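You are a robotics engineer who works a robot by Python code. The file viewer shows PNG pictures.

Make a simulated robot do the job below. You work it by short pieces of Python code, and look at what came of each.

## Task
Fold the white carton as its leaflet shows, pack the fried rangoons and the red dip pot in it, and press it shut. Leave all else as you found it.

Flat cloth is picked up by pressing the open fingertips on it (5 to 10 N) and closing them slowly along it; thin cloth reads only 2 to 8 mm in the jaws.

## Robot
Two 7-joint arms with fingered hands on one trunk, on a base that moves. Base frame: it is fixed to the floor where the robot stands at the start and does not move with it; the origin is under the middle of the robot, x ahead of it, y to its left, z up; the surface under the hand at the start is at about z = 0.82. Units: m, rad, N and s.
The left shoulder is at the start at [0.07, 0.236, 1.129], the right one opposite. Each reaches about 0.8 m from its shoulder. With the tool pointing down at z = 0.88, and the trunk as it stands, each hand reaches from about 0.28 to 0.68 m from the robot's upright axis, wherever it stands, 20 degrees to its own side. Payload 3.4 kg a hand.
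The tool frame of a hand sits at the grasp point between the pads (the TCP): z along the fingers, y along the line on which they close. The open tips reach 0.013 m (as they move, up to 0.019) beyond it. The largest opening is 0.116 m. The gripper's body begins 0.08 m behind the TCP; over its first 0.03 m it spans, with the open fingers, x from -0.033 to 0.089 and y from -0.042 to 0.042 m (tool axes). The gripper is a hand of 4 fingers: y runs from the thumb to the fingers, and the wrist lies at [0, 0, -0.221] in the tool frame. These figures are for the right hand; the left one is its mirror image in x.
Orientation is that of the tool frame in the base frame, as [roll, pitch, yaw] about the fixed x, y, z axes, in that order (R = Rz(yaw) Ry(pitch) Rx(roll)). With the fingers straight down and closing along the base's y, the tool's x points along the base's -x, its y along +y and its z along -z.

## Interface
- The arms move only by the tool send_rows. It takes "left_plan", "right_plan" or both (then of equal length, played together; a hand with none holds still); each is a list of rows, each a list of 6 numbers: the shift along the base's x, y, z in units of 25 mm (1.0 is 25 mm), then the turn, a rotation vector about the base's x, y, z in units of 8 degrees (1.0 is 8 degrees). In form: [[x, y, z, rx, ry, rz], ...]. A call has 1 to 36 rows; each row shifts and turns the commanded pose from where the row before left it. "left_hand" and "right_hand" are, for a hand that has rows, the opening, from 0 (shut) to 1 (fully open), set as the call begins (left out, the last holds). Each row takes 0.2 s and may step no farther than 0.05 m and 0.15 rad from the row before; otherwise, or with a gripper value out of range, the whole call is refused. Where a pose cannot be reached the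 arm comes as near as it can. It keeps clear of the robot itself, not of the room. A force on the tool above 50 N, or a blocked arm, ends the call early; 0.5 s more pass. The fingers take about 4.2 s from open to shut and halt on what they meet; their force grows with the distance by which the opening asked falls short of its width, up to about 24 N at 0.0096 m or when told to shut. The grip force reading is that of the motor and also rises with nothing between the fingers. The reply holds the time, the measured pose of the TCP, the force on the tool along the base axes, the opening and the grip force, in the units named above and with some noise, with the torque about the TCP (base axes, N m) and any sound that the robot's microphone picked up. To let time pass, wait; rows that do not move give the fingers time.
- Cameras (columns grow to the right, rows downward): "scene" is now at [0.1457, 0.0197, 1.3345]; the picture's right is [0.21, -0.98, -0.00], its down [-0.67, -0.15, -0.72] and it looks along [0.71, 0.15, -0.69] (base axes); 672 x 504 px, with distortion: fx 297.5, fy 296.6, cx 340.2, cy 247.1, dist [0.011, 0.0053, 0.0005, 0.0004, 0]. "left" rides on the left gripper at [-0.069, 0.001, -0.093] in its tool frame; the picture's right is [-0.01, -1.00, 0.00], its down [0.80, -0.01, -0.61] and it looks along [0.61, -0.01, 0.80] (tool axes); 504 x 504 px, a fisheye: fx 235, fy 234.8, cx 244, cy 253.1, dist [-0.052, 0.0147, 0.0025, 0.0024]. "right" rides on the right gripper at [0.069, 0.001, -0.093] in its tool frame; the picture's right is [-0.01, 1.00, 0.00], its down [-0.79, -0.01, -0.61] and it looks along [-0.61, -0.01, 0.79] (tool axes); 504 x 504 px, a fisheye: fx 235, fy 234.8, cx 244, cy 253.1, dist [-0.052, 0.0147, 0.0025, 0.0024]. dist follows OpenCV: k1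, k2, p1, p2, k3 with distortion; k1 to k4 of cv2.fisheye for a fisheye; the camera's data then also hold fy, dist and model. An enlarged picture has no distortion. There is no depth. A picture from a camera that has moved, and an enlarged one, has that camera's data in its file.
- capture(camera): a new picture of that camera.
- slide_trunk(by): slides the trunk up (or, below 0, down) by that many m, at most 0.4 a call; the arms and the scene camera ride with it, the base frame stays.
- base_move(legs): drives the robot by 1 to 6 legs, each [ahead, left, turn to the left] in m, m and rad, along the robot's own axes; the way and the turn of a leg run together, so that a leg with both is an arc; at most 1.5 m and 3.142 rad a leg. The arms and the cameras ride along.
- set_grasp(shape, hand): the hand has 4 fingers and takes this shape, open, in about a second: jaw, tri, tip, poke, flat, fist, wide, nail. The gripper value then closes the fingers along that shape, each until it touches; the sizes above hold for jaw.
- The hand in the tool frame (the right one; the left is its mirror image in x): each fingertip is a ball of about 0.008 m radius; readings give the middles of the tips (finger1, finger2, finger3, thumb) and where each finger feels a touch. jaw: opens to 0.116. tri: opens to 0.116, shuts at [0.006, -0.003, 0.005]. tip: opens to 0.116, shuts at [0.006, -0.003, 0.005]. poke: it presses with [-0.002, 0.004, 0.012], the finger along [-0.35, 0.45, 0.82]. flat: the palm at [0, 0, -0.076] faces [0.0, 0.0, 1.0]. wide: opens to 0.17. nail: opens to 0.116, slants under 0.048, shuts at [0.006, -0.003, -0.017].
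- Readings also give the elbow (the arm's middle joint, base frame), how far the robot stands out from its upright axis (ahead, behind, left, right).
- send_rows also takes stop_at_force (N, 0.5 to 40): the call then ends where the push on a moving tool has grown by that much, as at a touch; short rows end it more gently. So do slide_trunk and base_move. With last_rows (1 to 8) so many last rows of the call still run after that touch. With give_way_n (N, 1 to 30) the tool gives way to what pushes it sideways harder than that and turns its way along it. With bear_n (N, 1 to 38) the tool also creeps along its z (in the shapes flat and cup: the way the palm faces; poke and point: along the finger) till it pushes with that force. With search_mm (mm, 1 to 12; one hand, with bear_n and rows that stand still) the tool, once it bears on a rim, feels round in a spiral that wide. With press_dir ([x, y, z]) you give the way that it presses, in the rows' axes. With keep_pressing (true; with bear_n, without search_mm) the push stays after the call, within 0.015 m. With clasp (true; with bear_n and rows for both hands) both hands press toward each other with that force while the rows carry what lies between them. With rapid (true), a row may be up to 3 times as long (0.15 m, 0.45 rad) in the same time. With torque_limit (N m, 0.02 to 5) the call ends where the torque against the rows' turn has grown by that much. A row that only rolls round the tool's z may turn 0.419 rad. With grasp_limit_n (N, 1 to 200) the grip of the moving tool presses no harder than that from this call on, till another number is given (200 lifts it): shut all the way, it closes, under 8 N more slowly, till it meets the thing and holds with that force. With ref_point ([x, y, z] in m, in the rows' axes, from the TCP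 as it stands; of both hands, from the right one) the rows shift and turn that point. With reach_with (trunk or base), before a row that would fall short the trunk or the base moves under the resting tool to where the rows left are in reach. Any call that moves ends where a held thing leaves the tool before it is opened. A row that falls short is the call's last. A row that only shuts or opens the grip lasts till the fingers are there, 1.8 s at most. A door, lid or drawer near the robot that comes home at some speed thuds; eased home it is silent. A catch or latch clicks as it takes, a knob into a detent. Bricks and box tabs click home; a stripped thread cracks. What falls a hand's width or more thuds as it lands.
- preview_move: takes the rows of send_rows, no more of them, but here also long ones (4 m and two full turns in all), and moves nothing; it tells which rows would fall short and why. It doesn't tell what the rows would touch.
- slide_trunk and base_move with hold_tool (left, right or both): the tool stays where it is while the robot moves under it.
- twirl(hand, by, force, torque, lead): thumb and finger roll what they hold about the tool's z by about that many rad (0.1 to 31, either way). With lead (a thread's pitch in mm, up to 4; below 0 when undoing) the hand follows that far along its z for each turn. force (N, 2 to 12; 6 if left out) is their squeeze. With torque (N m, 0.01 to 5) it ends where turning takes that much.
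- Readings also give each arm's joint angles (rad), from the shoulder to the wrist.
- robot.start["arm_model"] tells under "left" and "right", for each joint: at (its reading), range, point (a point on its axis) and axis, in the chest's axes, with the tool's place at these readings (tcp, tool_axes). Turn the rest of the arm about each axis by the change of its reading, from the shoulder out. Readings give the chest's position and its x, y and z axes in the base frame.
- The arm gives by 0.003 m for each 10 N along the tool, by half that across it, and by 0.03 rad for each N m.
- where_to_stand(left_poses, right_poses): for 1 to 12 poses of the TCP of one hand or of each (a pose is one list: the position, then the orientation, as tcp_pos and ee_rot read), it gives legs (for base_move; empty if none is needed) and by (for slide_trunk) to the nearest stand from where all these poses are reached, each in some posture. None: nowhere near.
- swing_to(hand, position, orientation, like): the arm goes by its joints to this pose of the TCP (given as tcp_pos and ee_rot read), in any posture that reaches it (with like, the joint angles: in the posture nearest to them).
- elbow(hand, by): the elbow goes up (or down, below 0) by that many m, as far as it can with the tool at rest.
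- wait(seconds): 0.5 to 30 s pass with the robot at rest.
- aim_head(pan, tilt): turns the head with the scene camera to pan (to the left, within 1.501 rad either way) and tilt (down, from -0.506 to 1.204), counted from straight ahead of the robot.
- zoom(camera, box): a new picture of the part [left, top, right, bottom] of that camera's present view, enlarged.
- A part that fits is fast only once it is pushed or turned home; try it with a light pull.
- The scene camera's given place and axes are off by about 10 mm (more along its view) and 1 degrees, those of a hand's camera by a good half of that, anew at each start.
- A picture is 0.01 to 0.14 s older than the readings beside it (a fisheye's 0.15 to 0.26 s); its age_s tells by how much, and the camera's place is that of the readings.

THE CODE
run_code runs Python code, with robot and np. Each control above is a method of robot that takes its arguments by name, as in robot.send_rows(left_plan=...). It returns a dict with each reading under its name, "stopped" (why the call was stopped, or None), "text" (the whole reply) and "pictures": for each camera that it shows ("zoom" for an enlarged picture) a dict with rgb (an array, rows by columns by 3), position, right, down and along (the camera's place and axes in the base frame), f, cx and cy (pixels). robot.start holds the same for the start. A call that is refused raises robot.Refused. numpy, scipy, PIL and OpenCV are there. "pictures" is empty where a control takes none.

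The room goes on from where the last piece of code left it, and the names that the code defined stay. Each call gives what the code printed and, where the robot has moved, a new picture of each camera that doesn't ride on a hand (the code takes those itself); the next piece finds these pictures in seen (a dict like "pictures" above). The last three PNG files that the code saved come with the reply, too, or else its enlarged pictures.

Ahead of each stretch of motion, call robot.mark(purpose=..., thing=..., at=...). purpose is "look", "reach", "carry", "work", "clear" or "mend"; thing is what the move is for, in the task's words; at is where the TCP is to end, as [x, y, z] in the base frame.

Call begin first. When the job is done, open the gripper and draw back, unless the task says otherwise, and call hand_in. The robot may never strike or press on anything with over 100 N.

Request:
begin()

```text
The code runs in /workdir/runs/start0.
clock: 0.0
left_tcp_pos: [0.5148, 0.151, 1.0285]
left_ee_rot: [-3.14, 0.0, 3.141]
left_force: [0.0, -0.8, -0.6]
left_wrist_torque: [0.0, -0.01, 0.02]
left_gripper_width: 0.1158
left_grip_force: 0.0
left_shape: jaw
left_fingertips: [[-0.0194, 0.0661, 0.0049], [0.0192, 0.0664, 0.0051], [0.0191, -0.0658, 0.0041], [-0.0198, -0.066, 0.0055]]
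left_joint angles: [1.564, 0.55, -1.173, 1.478, -1.618, 1.962, -0.654]
left_elbow: [0.3154, 0.3579, 1.139]
right_tcp_pos: [0.4863, -0.1804, 1.0009]
right_ee_rot: [-3.14, -0.004, -3.139]
right_force: [-0.6, 0.9, -0.6]
right_wrist_torque: [0.01, 0.02, 0.02]
right_gripper_width: 0.1159
right_grip_force: 0.1
right_shape: jaw
right_fingertips: [[0.0197, 0.0656, 0.0043], [-0.0187, 0.066, 0.0052], [-0.0187, -0.0662, 0.0052], [0.0187, -0.0657, 0.0056]]
right_joint angles: [1.368, 0.674, -1.014, 1.688, -1.693, 2.009, 2.512]
right_elbow: [0.301, -0.3887, 1.0991]
trunk travel left (down, up): [-0.635, 0.305]
robot x, y, heading: [-0.001, 0.0033, -0.005]
stands out: [0.61, 0.263, 0.432, 0.464]
chest position: [0.0048, -0.0002, 1.1289]
chest axes: [[1.0, 0.0, -0.0033], [0.0, 1.0, 0.0001], [0.0033, -0.0001, 1.0]]
head pan, tilt: [0.215, 0.759]
at 0 s; pictures: scene
```

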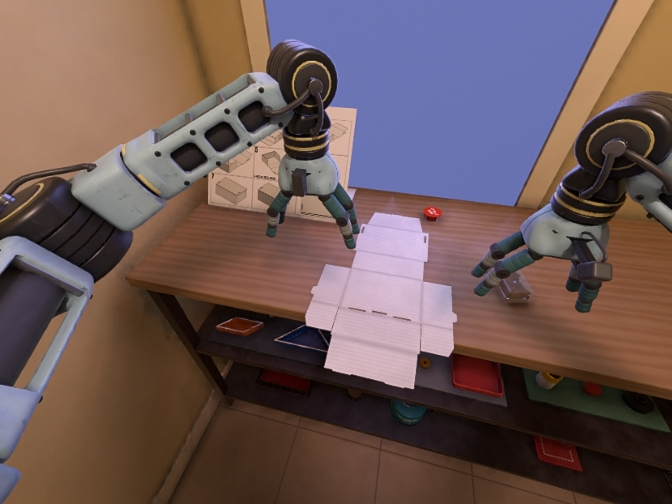

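```python
from PIL import Image
import cv2
def save(p,name,scale=1):
    im=Image.fromarray(np.asarray(p['rgb']).astype(np.uint8))
    if scale!=1: im=im.resize((int(im.width*scale),int(im.height*scale)),Image.LANCZOS)
    im.save(name)
print(robot.start.keys())
print(robot.start['arm_model'])
for k,v in robot.start['pictures']['scene'].items():
    if k!='rgb': print(k,v)
L0=robot.capture(camera='left'); R0=robot.capture(camera='right')
print(L0['text'])
save(L0['pictures']['left'],'l.png',2); save(R0['pictures']['right'],'r.png',2)
z=robot.zoom(camera='scene',box=[280,190,480,400]); 
print(z['text'])
for k,v in z['pictures']['zoom'].items():
    print(k,v if k!='rgb' else v.shape)
save(z['pictures']['zoom'],'z.png')
```

```text
dict_keys(['stopped', 'text', 'clock', 'left_tcp_pos', 'left_ee_rot', 'left_force', 'left_wrist_torque', 'left_gripper_width', 'left_grip_force', 'left_shape', 'left_fingertips', 'left_joint angles', 'left_elbow', 'right_tcp_pos', 'right_ee_rot', 'right_force', 'right_wrist_torque', 'right_gripper_width', 'right_grip_force', 'right_shape', 'right_fingertips', 'right_joint angles', 'right_elbow', 'trunk travel left (down, up)', 'robot x, y, heading', 'stands out', 'chest position', 'chest axes', 'head pan, tilt', 'pictures', 'arm_model'])
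{'left': {'at': [1.56312, 0.55048, -1.17269, 1.47847, -1.61792, 1.96123, -0.65363], 'range': [[-1.15192, 2.96706], [-0.40143, 2.56563], [-2.56563, 2.56563], [0.03491, 2.51327], [-2.86234, 2.86234], [-2.00713, 2.00713], [-3.00197, 3.00197]], 'point': [[0.0663, 0.1693, 0.0003], [0.0663, 0.2362, 0.0003], [0.1362, 0.2792, 0.0], [0.3133, 0.3568, 0.0103], [0.3907, 0.3025, 0.0464], [0.5064, 0.151, 0.1256], [0.5067, 0.151, 0.0706]], 'axis': [[0.0, -1.0, 0.0001], [0.0044, 0.0001, 1.0], [-0.8523, -0.5231, 0.0038], [0.1987, -0.3305, -0.9226], [-0.5603, 0.7341, -0.3836], [0.7938, 0.6082, 0.0042], [-0.0054, 0.0, 1.0]], 'slides': [False, False, False, False, False, False, False], 'tcp': [0.5076, 0.151, -0.0958], 'tool_axes': [[-1.0, -0.0001, -0.0054], [-0.0001, 1.0, 0.0], [0.0054, 0.0, -1.0]]}, 'right': {'at': [1.36747, 0.67422, -1.01456, 1.68808, -1.69332, 2.00922, 2.51205], 'range': [[-1.15192, 2.96706], [-0.40143, 2.56563], [-2.56563, 2.56563], [0.03491, 2.51327], [-2.86234, 2.86234], [-2.00713, 2.00713], [-3.00197, 3.00197]], 'point': [[0.0663, -0.169, 0.0003], [0.0663, -0.2359, 0.0003], [0.1291, -0.2872, -0.0124], [0.2936, -0.3876, -0.0303], [0.369, -0.3321, 0.0082], [0.4786, -0.181, 0.0964], [0.4789, -0.1811, 0.0414]], 'axis': [[0.0, -1.0, 0.0001], [-0.1987, -0.0001, -0.9801], [0.7656, -0.6243, -0.1551], [-0.1543, -0.4123, 0.8979], [0.5307, 0.732, 0.4273], [-0.8083, 0.5887, -0.0046], [0.0056, -0.0002, -1.0]], 'slides': [False, False, False, False, False, False, False], 'tcp': [0.4798, -0.1811, -0.125], 'tool_axes': [[-1.0, 0.0, -0.0056], [0.0, 1.0, -0.0002], [0.0056, -0.0002, -1.0]]}}
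position [0.1457 0.0197 1.3345]
right [ 2.129e-01 -9.771e-01 -8.000e-04]
down [-0.6745 -0.1463 -0.7237]
along [ 0.707   0.1546 -0.6902]
f 297.5
cx 340.2
cy 247.1
fy 296.6
dist [0.011  0.0053 0.0005 0.0004 0.    ]
model radial
age_s 0.022
taken
2.41 times; it has an f, cx and cy of its own
position [0.1457 0.0197 1.3345]
right [ 2.129e-01 -9.771e-01 -8.000e-04]
down [-0.6745 -0.1463 -0.7237]
along [ 0.707   0.1546 -0.6902]
f 716.6
cx 240.7
cy 137.7
age_s 0.022
rgb (506, 672, 3)
at 0 s; pictures: l.png, r.png, z.png
```

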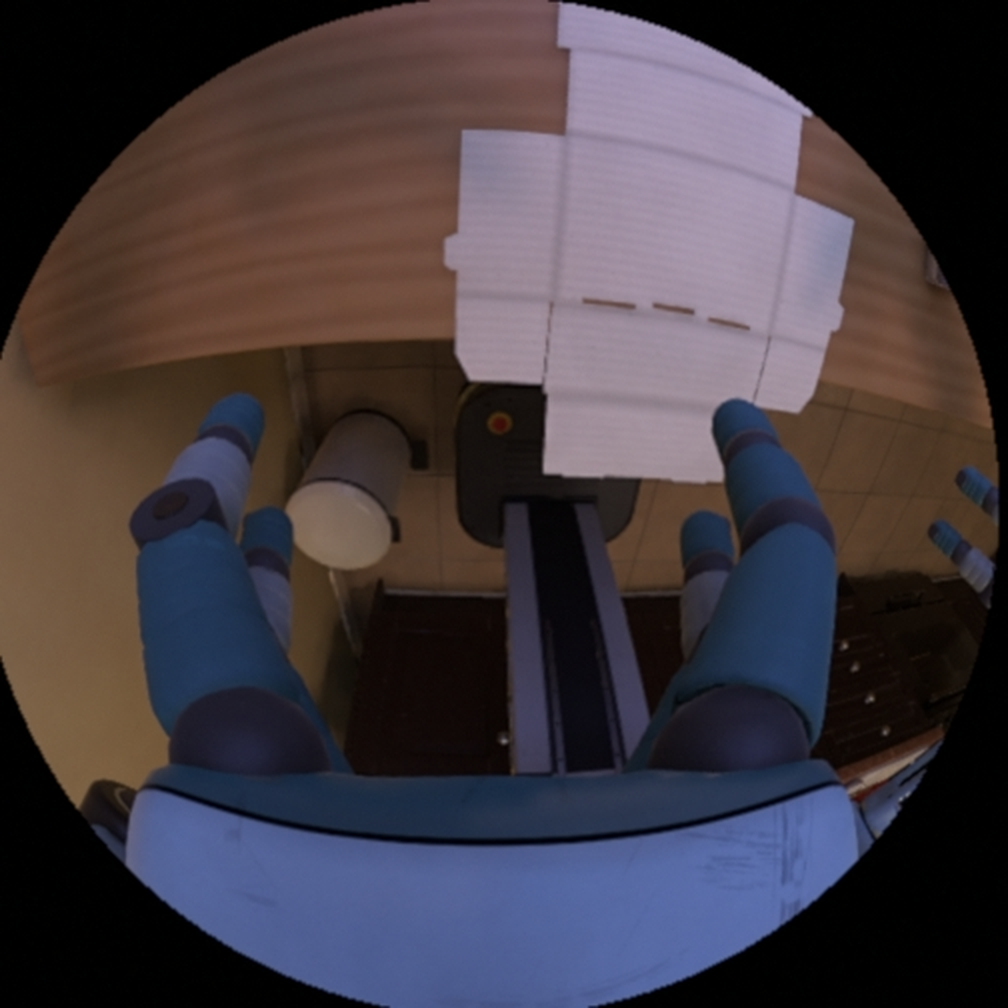

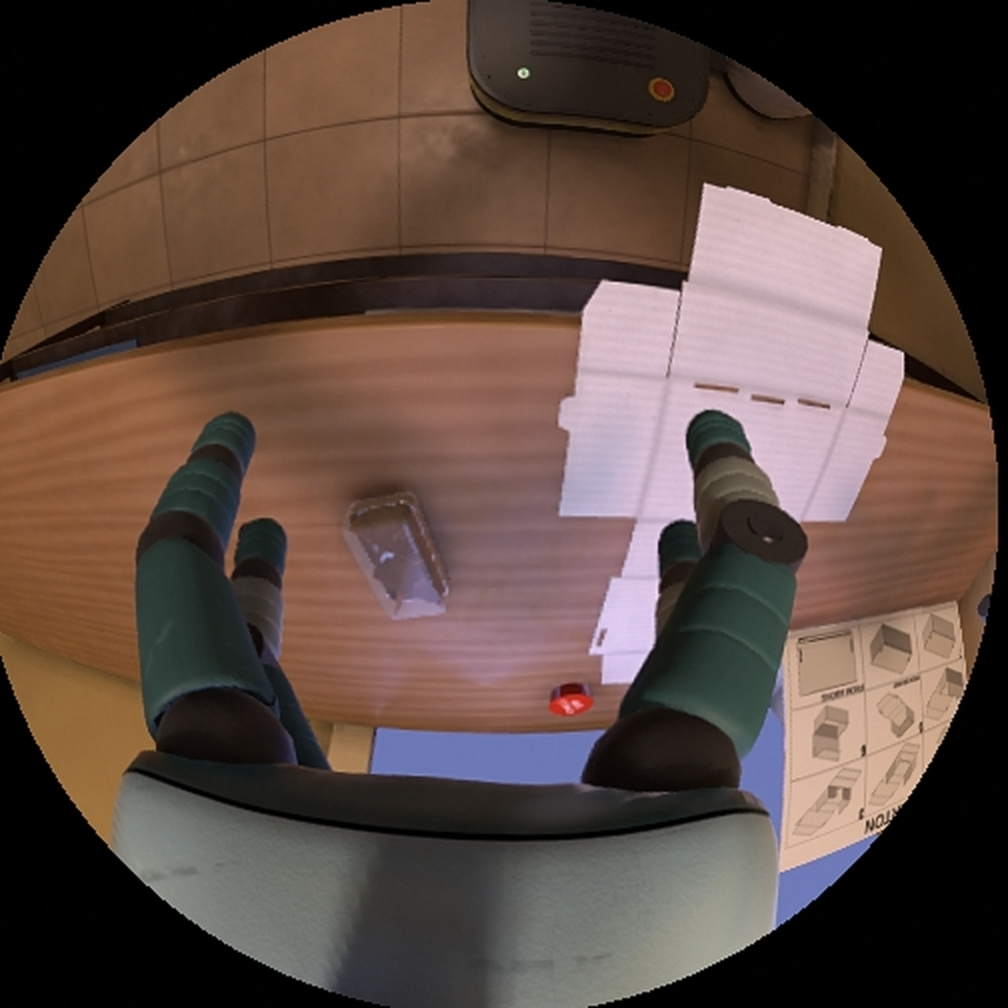

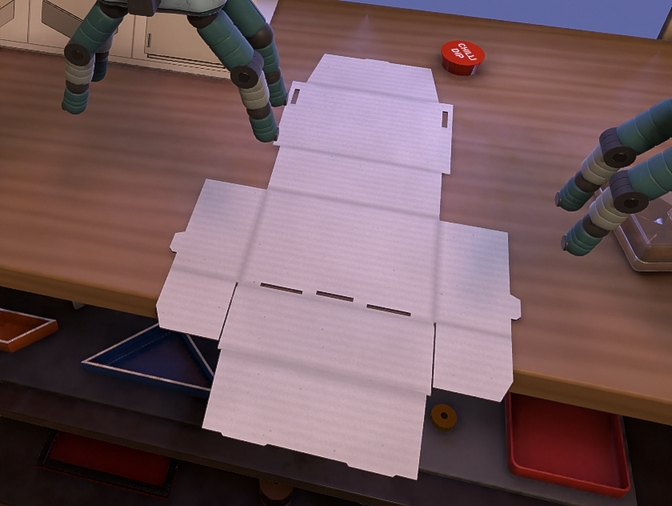

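```python
z=robot.zoom(camera='scene',box=[200,95,370,225]); save(z['pictures']['zoom'],'z1.png',2)
z=robot.zoom(camera='right',box=[380,290,500,445]); print(z['text']); 
im=Image.fromarray(z['pictures']['zoom']['rgb']).rotate(180); im.resize((im.width*2,im.height*2),Image.LANCZOS).save('z2.png')
z=robot.zoom(camera='right',box=[155,230,245,320]); save(z['pictures']['zoom'],'z3.png',1.5)
```

```text
1.09 times; it has an f, cx and cy of its own
at 0 s; pictures: z1.png, z2.png, z3.png
```

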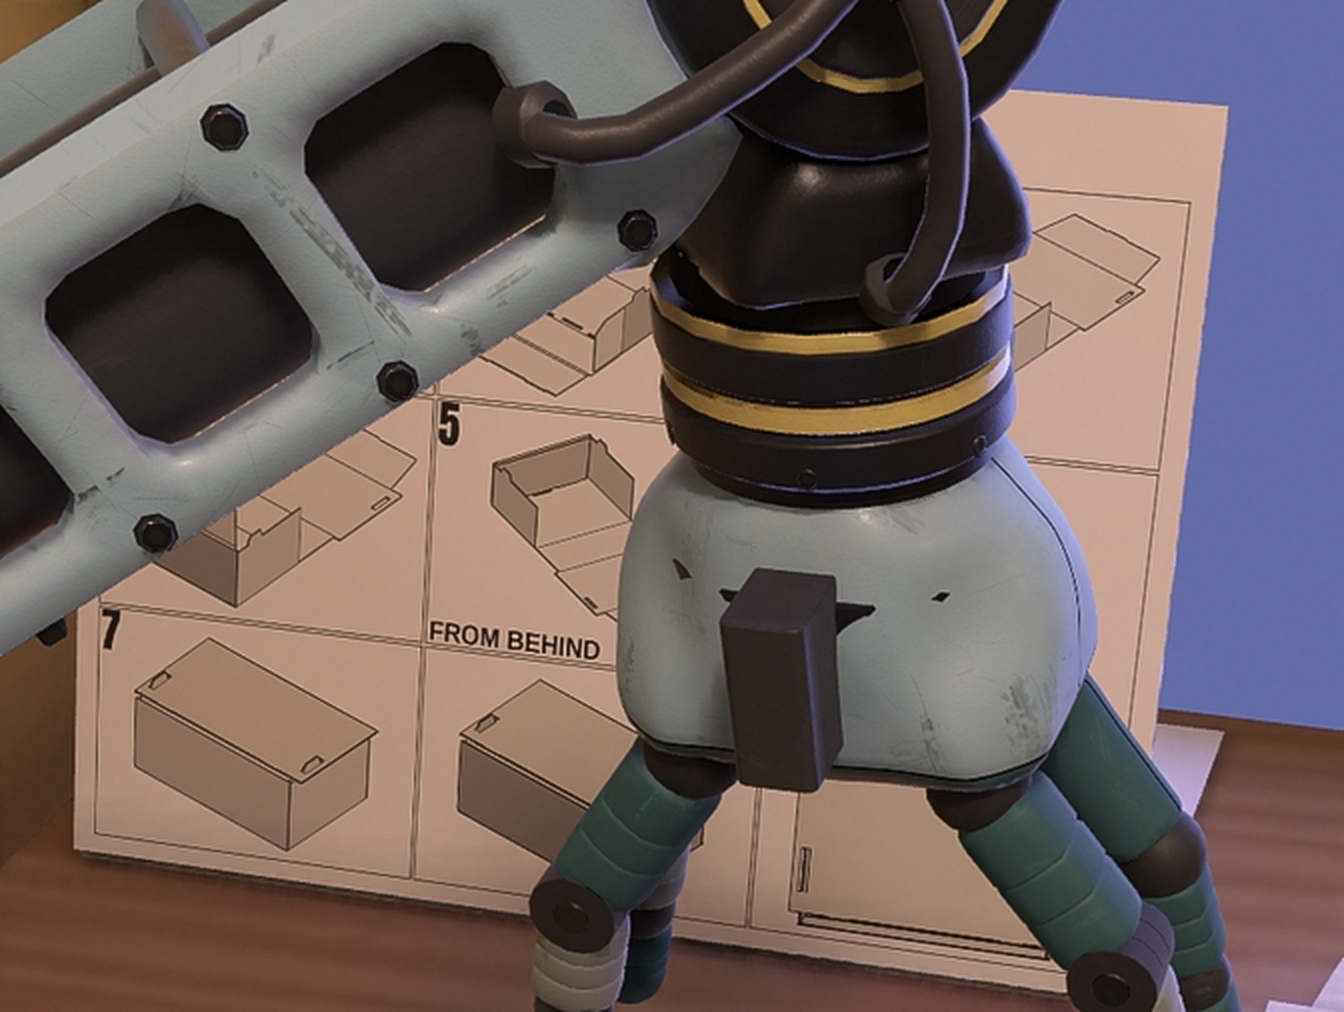

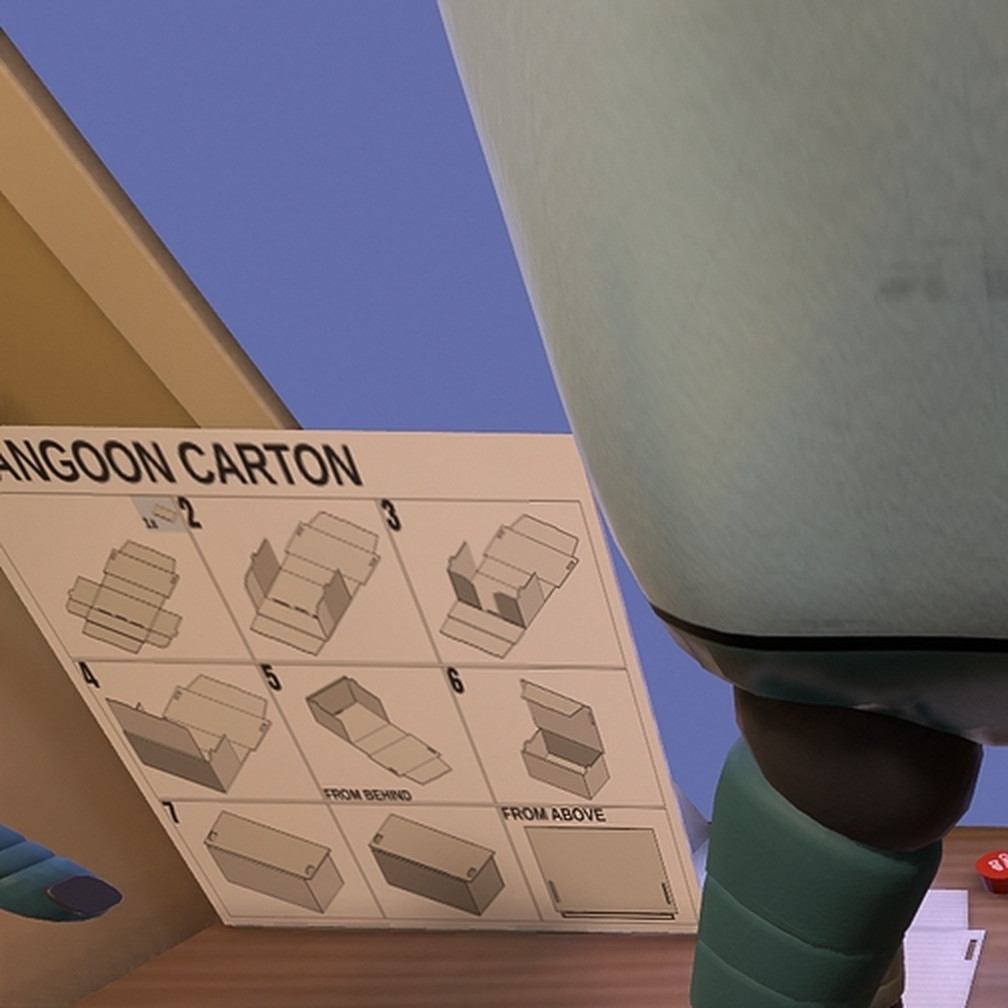

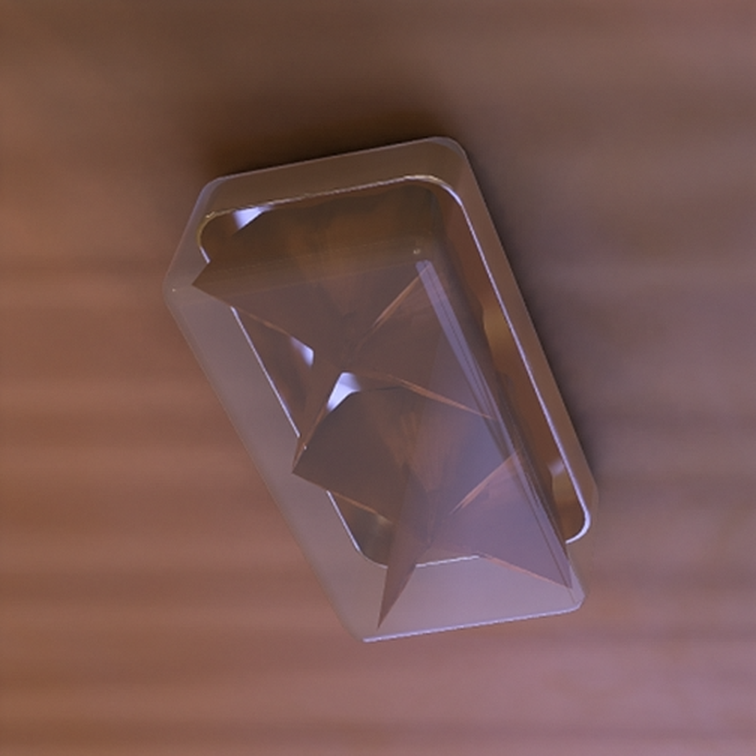

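```python
def zr(cam,box,name,rot=0,scale=2):
    z=robot.zoom(camera=cam,box=box); print(z['text'].split('\n')[0])
    im=Image.fromarray(z['pictures']['zoom']['rgb']).rotate(rot,expand=True)
    im.resize((int(im.width*scale),int(im.height*scale)),Image.LANCZOS).save(name); return z['pictures']['zoom']
zr('right',[430,368,470,408],'z1.png',180)
zr('right',[393,380,437,424],'z2.png',180)
zr('right',[435,325,485,375],'z3.png',180)
```

```text
1.54 times; it has an f, cx and cy of its own
1.54 times; it has an f, cx and cy of its own
1.26 times; it has an f, cx and cy of its own
at 0 s; pictures: z1.png, z2.png, z3.png
```

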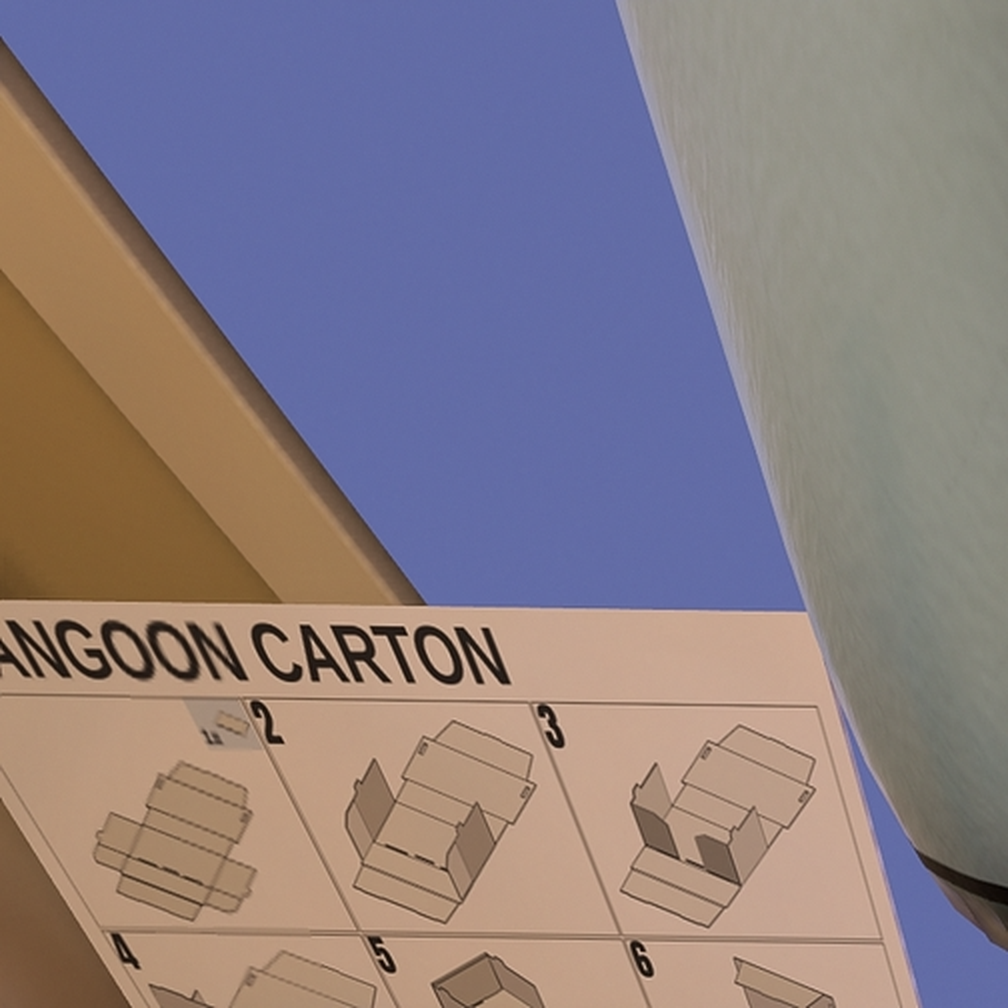

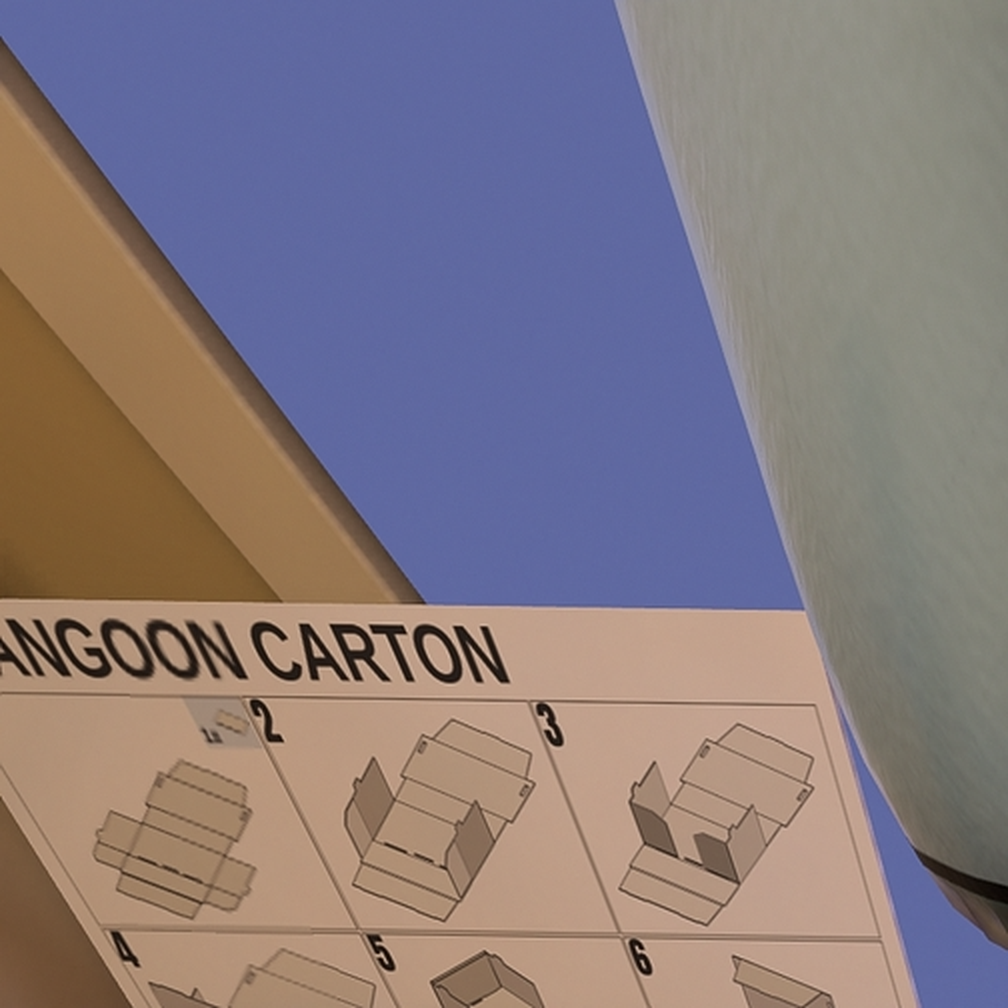

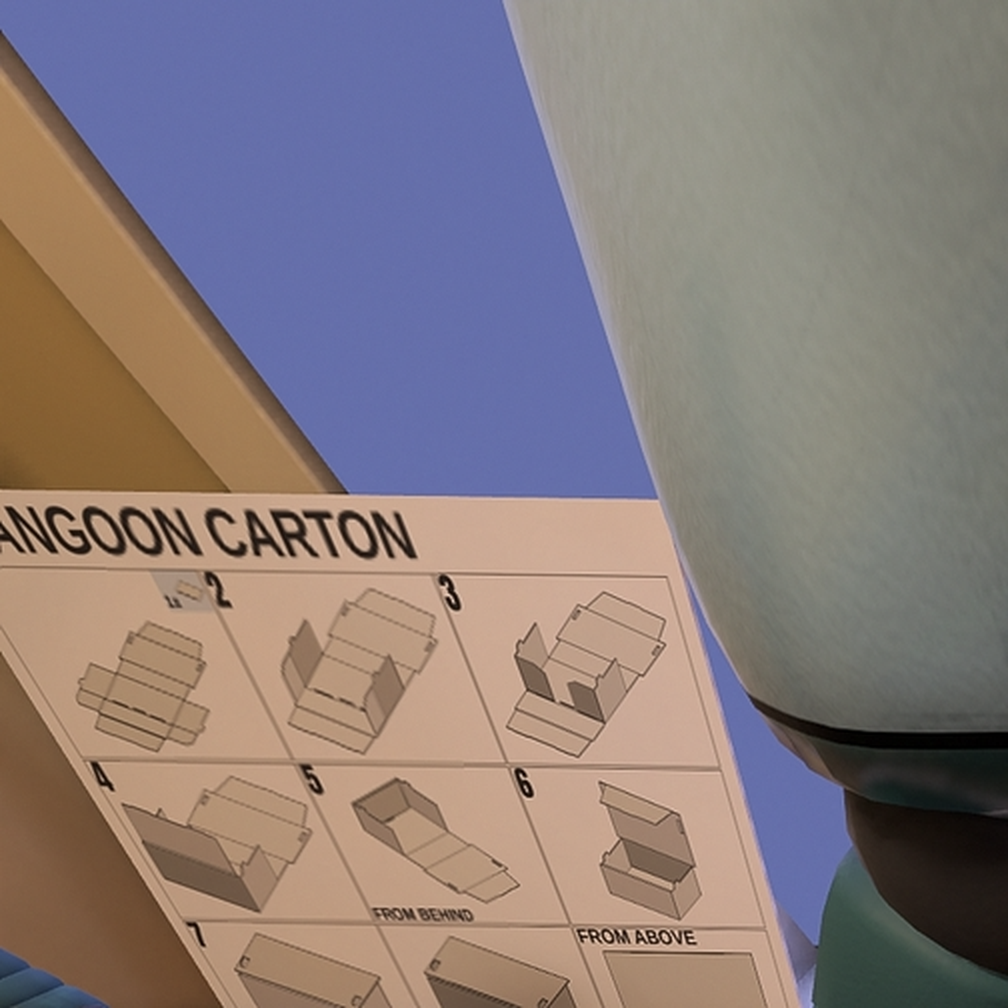

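```python
from scipy.spatial.transform import Rotation as Rot
from PIL import ImageDraw
def camR(p): return np.array([p['right'],p['down'],p['along']],float)
def proj(p,X):
    X=np.atleast_2d(np.asarray(X,float)); c=(X-np.array(p['position']))@camR(p).T
    f=p['f']; fy=p.get('fy',f); m=p.get('model',None)
    if m is None or 'dist' not in p:
        return np.c_[p['cx']+f*c[:,0]/c[:,2],p['cy']+fy*c[:,1]/c[:,2]]
    d=p['dist']
    if m=='radial':
        x=c[:,0]/c[:,2];y=c[:,1]/c[:,2];r2=x*x+y*y;k=1+d[0]*r2+d[1]*r2**2+d[4]*r2**3
        return np.c_[p['cx']+f*(x*k+2*d[2]*x*y+d[3]*(r2+2*x*x)),p['cy']+fy*(y*k+d[2]*(r2+2*y*y)+2*d[3]*x*y)]
    r=np.hypot(c[:,0],c[:,1])+1e-12; t=np.arctan2(r,c[:,2]); td=t*(1+d[0]*t**2+d[1]*t**4+d[2]*t**6+d[3]*t**8)
    return np.c_[p['cx']+f*td*c[:,0]/r,p['cy']+fy*td*c[:,1]/r]
def ray(p,uv):
    f=p['f']; fy=p.get('fy',f); m=p.get('model',None)
    K=np.array([[f,0,p['cx']],[0,fy,p['cy']],[0,0,1]],float); u=np.array(uv,float).reshape(1,1,2)
    if m is None or 'dist' not in p: v=np.array([(uv[0]-p['cx'])/f,(uv[1]-p['cy'])/fy,1])
    elif m=='radial': v=np.r_[cv2.undistortPoints(u,K,np.array(p['dist'],float)).ravel(),1]
    else:
        x=(uv[0]-p['cx'])/f;y=(uv[1]-p['cy'])/fy;td=np.hypot(x,y);t=td;d=p['dist']
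        for i in range(30): t=td/(1+d[0]*t**2+d[1]*t**4+d[2]*t**6+d[3]*t**8)
        v=np.array([np.sin(t)*x/(td+1e-12),np.sin(t)*y/(td+1e-12),np.cos(t)])
    v=camR(p).T@v; return np.array(p['position'],float),v/np.linalg.norm(v)
def onz(p,uv,z):
    o,v=ray(p,uv); return o+v*(z-o[2])/v[2]
def tri(obs):
    A=np.zeros((3,3));b=np.zeros(3);rs=[ray(p,uv) for p,uv in obs]
    for o,v in rs: M=np.eye(3)-np.outer(v,v);A+=M;b+=M@o
    X=np.linalg.solve(A,b); return X,[round(float(np.linalg.norm(np.cross(X-o,v))),4) for o,v in rs]
def ortho(p,z,x0,x1,y0,y1,res=0.0005,grid=0.02):
    xs=np.arange(x1,x0,-res);ys=np.arange(y1,y0,-res);Y,X=np.meshgrid(ys,xs)
    uv=proj(p,np.c_[X.ravel(),Y.ravel(),np.full(X.size,z)]).astype(np.float32)
    im=cv2.remap(np.asarray(p['rgb']),uv[:,0].reshape(X.shape),uv[:,1].reshape(X.shape),cv2.INTER_CUBIC)
    im=Image.fromarray(im);d=ImageDraw.Draw(im)
    for x in np.arange(np.ceil(x0/grid)*grid,x1,grid):
        r=(x1-x)/res; d.text((0,r-5),'%.2f'%x,fill=(255,255,0))
        for y in np.arange(np.ceil(y0/grid)*grid,y1,grid):
            c=(y1-y)/res; d.line([c-2,r,c+2,r],fill=(0,160,0)); d.line([c,r-2,c,r+2],fill=(0,160,0))
    for y in np.arange(np.ceil(y0/grid)*grid,y1,grid): d.text(((y1-y)/res-12,0),'%.2f'%y,fill=(255,255,0))
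    return im
print({k:v for k,v in L0['pictures']['left'].items() if k!='rgb'})
ZS1=zr('scene',[300,255,462,392],'z1.png')
ZS2=zr('scene',[345,200,455,285],'z2.png')
ZL=zr('left',[215,40,435,260],'z3.png')
```

```text
{'position': array([0.5839, 0.1513, 1.1218]), 'right': array([ 0.0082, -1.    , -0.001 ]), 'down': array([-0.7941, -0.0071,  0.6077]), 'along': array([-0.6077, -0.0042, -0.7942]), 'f': 235.0, 'cx': 244.0, 'cy': 253.1, 'fy': 234.8, 'dist': array([-0.052 ,  0.0147,  0.0025,  0.0024]), 'model': 'fisheye', 'age_s': 0.223}
3.69 times; it has an f, cx and cy of its own
5.93 times; it has an f, cx and cy of its own
0.92 times; it has an f, cx and cy of its own
at 0 s; pictures: z1.png, z2.png, z3.png
```

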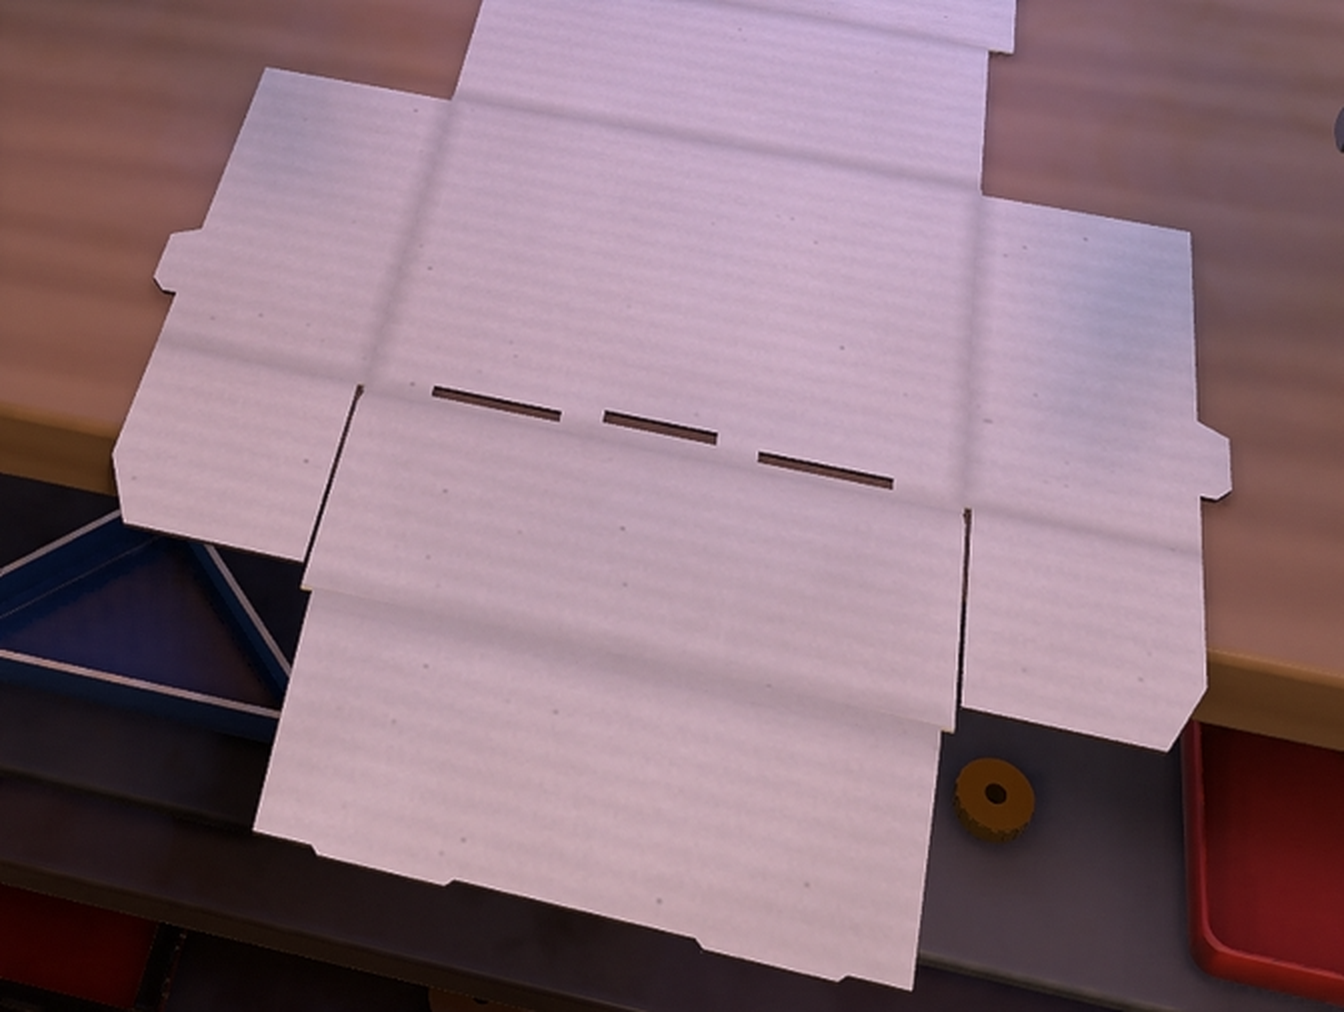

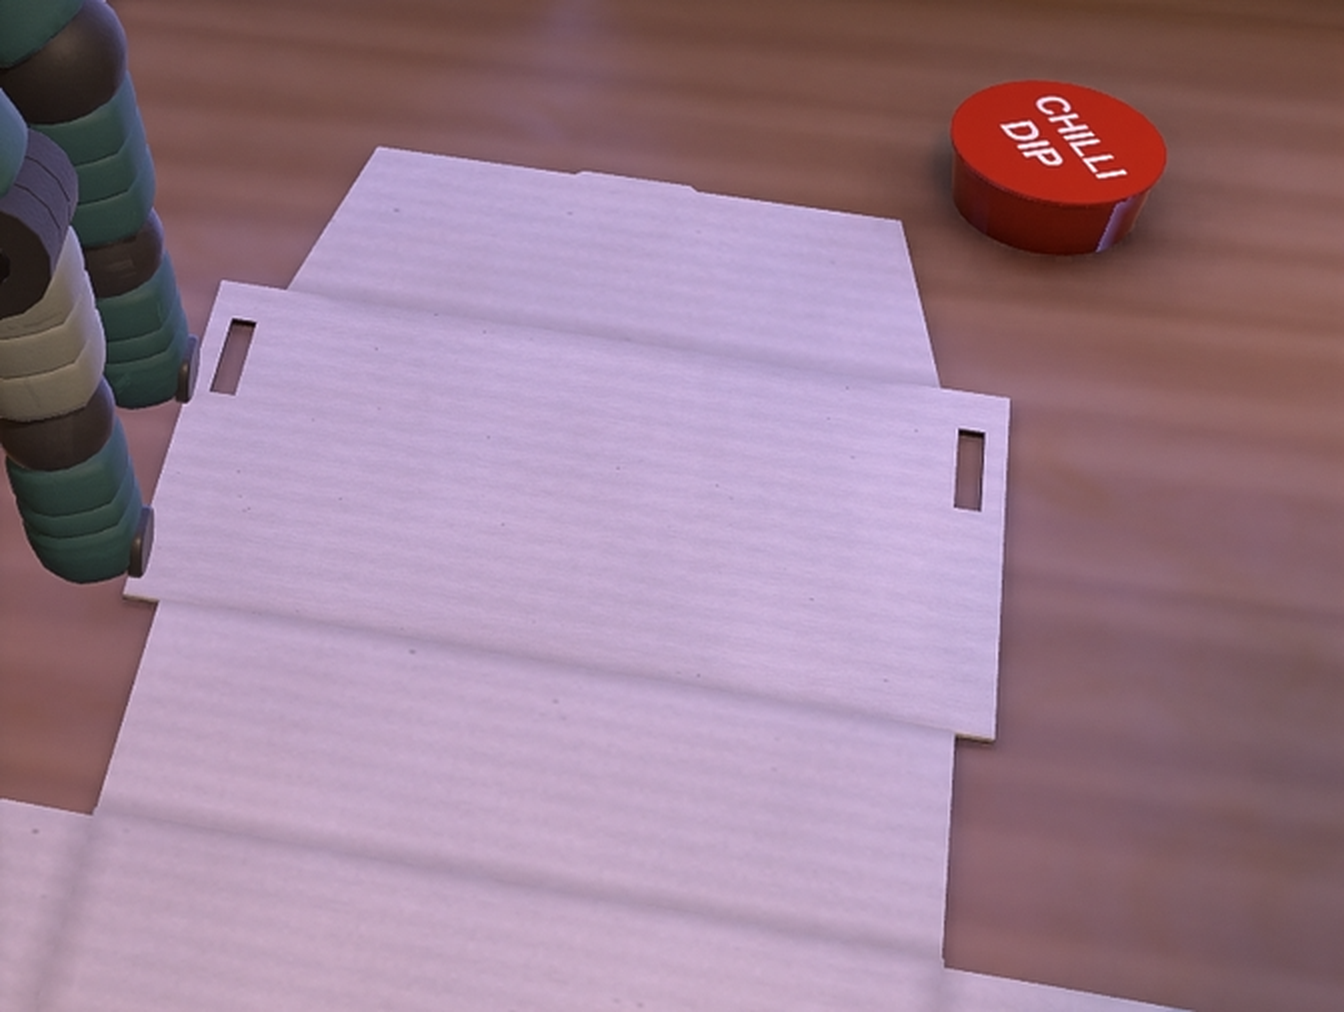

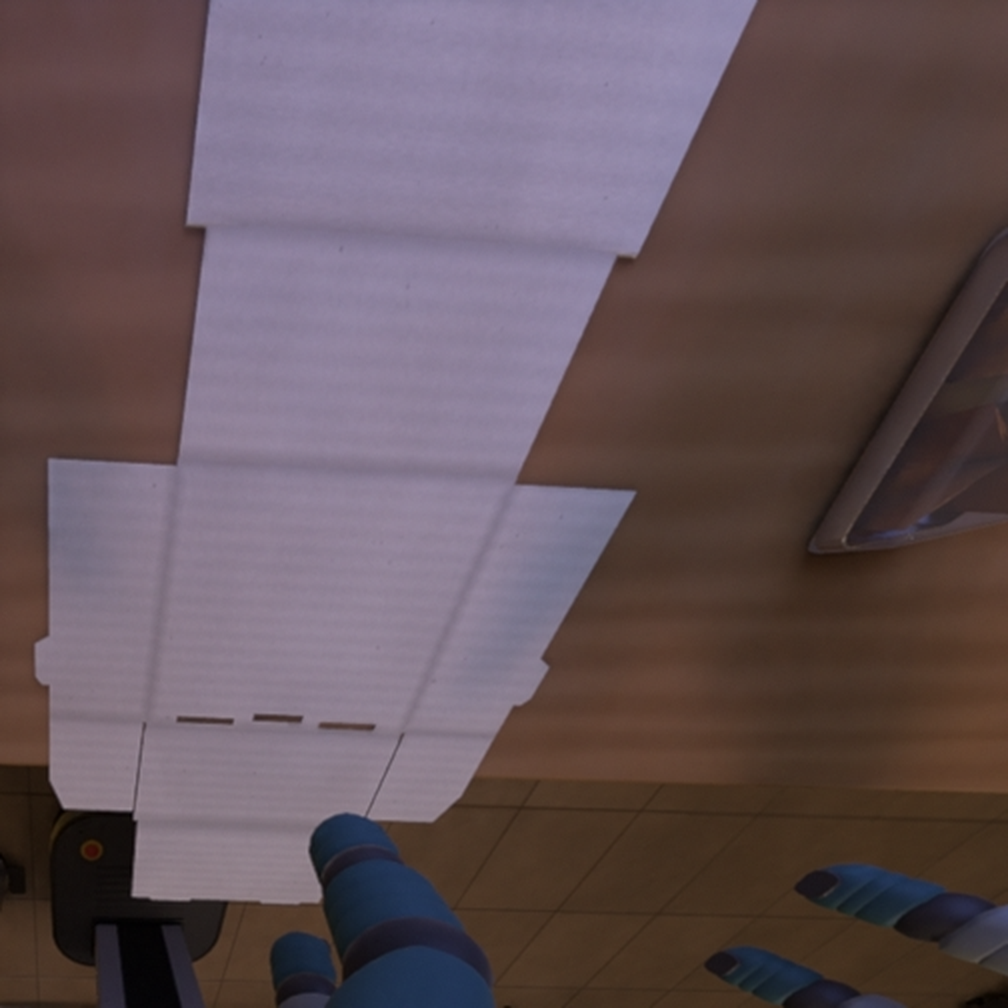

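```python
np.set_printoptions(precision=4,suppress=True,linewidth=150)
Lp=L0['pictures']['left'];Rp=R0['pictures']['right']
h=lambda u,v:(u/2-0.25,v/2-0.25)
pts={'Lwall_back_out':[(ZS1,h(266,68)),(Lp,h(462,129)),(Rp,h(845,520))],
'Rwall_back_out':[(ZS1,h(1190,232)),(Lp,h(854,219)),(Rp,h(559,515))],
'Rbase_back':[(ZS1,h(982,195)),(Lp,h(796,194)),(Rp,h(636,518))],
'flap_L':[(ZS1,h(254,830)),(Lp,h(544,472)),(Rp,h(881,248))],
'flap_R':[(ZS1,h(912,990)),(Rp,h(704,183))],
'Rear_tip':[(ZS1,h(1168,750)),(Lp,h(798,413)),(Rp,h(603,281))],
'Lear_tip':[(ZS1,h(123,521)),(Lp,h(469,380)),(Rp,h(903,352))],
'baseFL':[(ZS1,h(360,386)),(Lp,h(552,303)),(Rp,h(848,407))],
'baseFR':[(ZS1,h(968,510)),(Lp,h(770,337)),(Rp,h(668,376))],
}
for k,o in pts.items():
    print(k,*tri(o),' | ',[onz(p,uv,0.822)[:2] for p,uv in o])
S0=robot.start['pictures']['scene']
ortho(ZS1,0.822,0.28,0.62,-0.14,0.22,res=0.0003).save('o1.png')
ortho(ZS2,0.822,0.52,0.92,-0.14,0.22,res=0.0003).save('o2.png')
ortho(Rp,0.822,0.28,0.95,-0.35,0.25,res=0.0005,grid=0.05).save('o3.png')
```

```text
Lwall_back_out [0.6373 0.1661 0.8083] [0.0144, 0.0029, 0.0124]  |  [array([0.6067, 0.1553]), array([0.6367, 0.1677]), array([0.6415, 0.1628])]
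Rwall_back_out [ 0.6282 -0.1322  0.8088] [0.0124, 0.0022, 0.0106]  |  [array([ 0.6004, -0.1292]), array([ 0.6283, -0.1216]), array([ 0.6305, -0.1298])]
Rbase_back [ 0.6301 -0.0697  0.8093] [0.0129, 0.0016, 0.0116]  |  [array([ 0.6018, -0.0686]), array([ 0.6297, -0.0613]), array([ 0.6342, -0.0689])]
flap_L [0.3822 0.1048 0.8094] [0.011, 0.0019, 0.0115]  |  [array([0.3664, 0.097 ]), array([0.3884, 0.1075]), array([0.3929, 0.0999])]
flap_R [ 0.3787 -0.0538  0.8031] [0.0101, 0.0101]  |  [array([ 0.3623, -0.0571]), array([ 0.3879, -0.0552])]
Rear_tip [ 0.451  -0.1165  0.809 ] [0.0102, 0.0018, 0.0111]  |  [array([ 0.433 , -0.1159]), array([ 0.4551, -0.1071]), array([ 0.4591, -0.1144])]
Lear_tip [0.4594 0.1622 0.8085] [0.0118, 0.0027, 0.0116]  |  [array([0.4397, 0.1518]), array([0.4633, 0.1639]), array([0.4677, 0.1554])]
baseFL [0.5173 0.1072 0.8098] [0.0126, 0.0014, 0.0125]  |  [array([0.4947, 0.0997]), array([0.5196, 0.1103]), array([0.5251, 0.1051])]
baseFR [ 0.512  -0.0663  0.8088] [0.011, 0.0007, 0.0109]  |  [array([ 0.4906, -0.0668]), array([ 0.5151, -0.0579]), array([ 0.5177, -0.0656])]
at 0 s; pictures: o1.png, o2.png, o3.png
```

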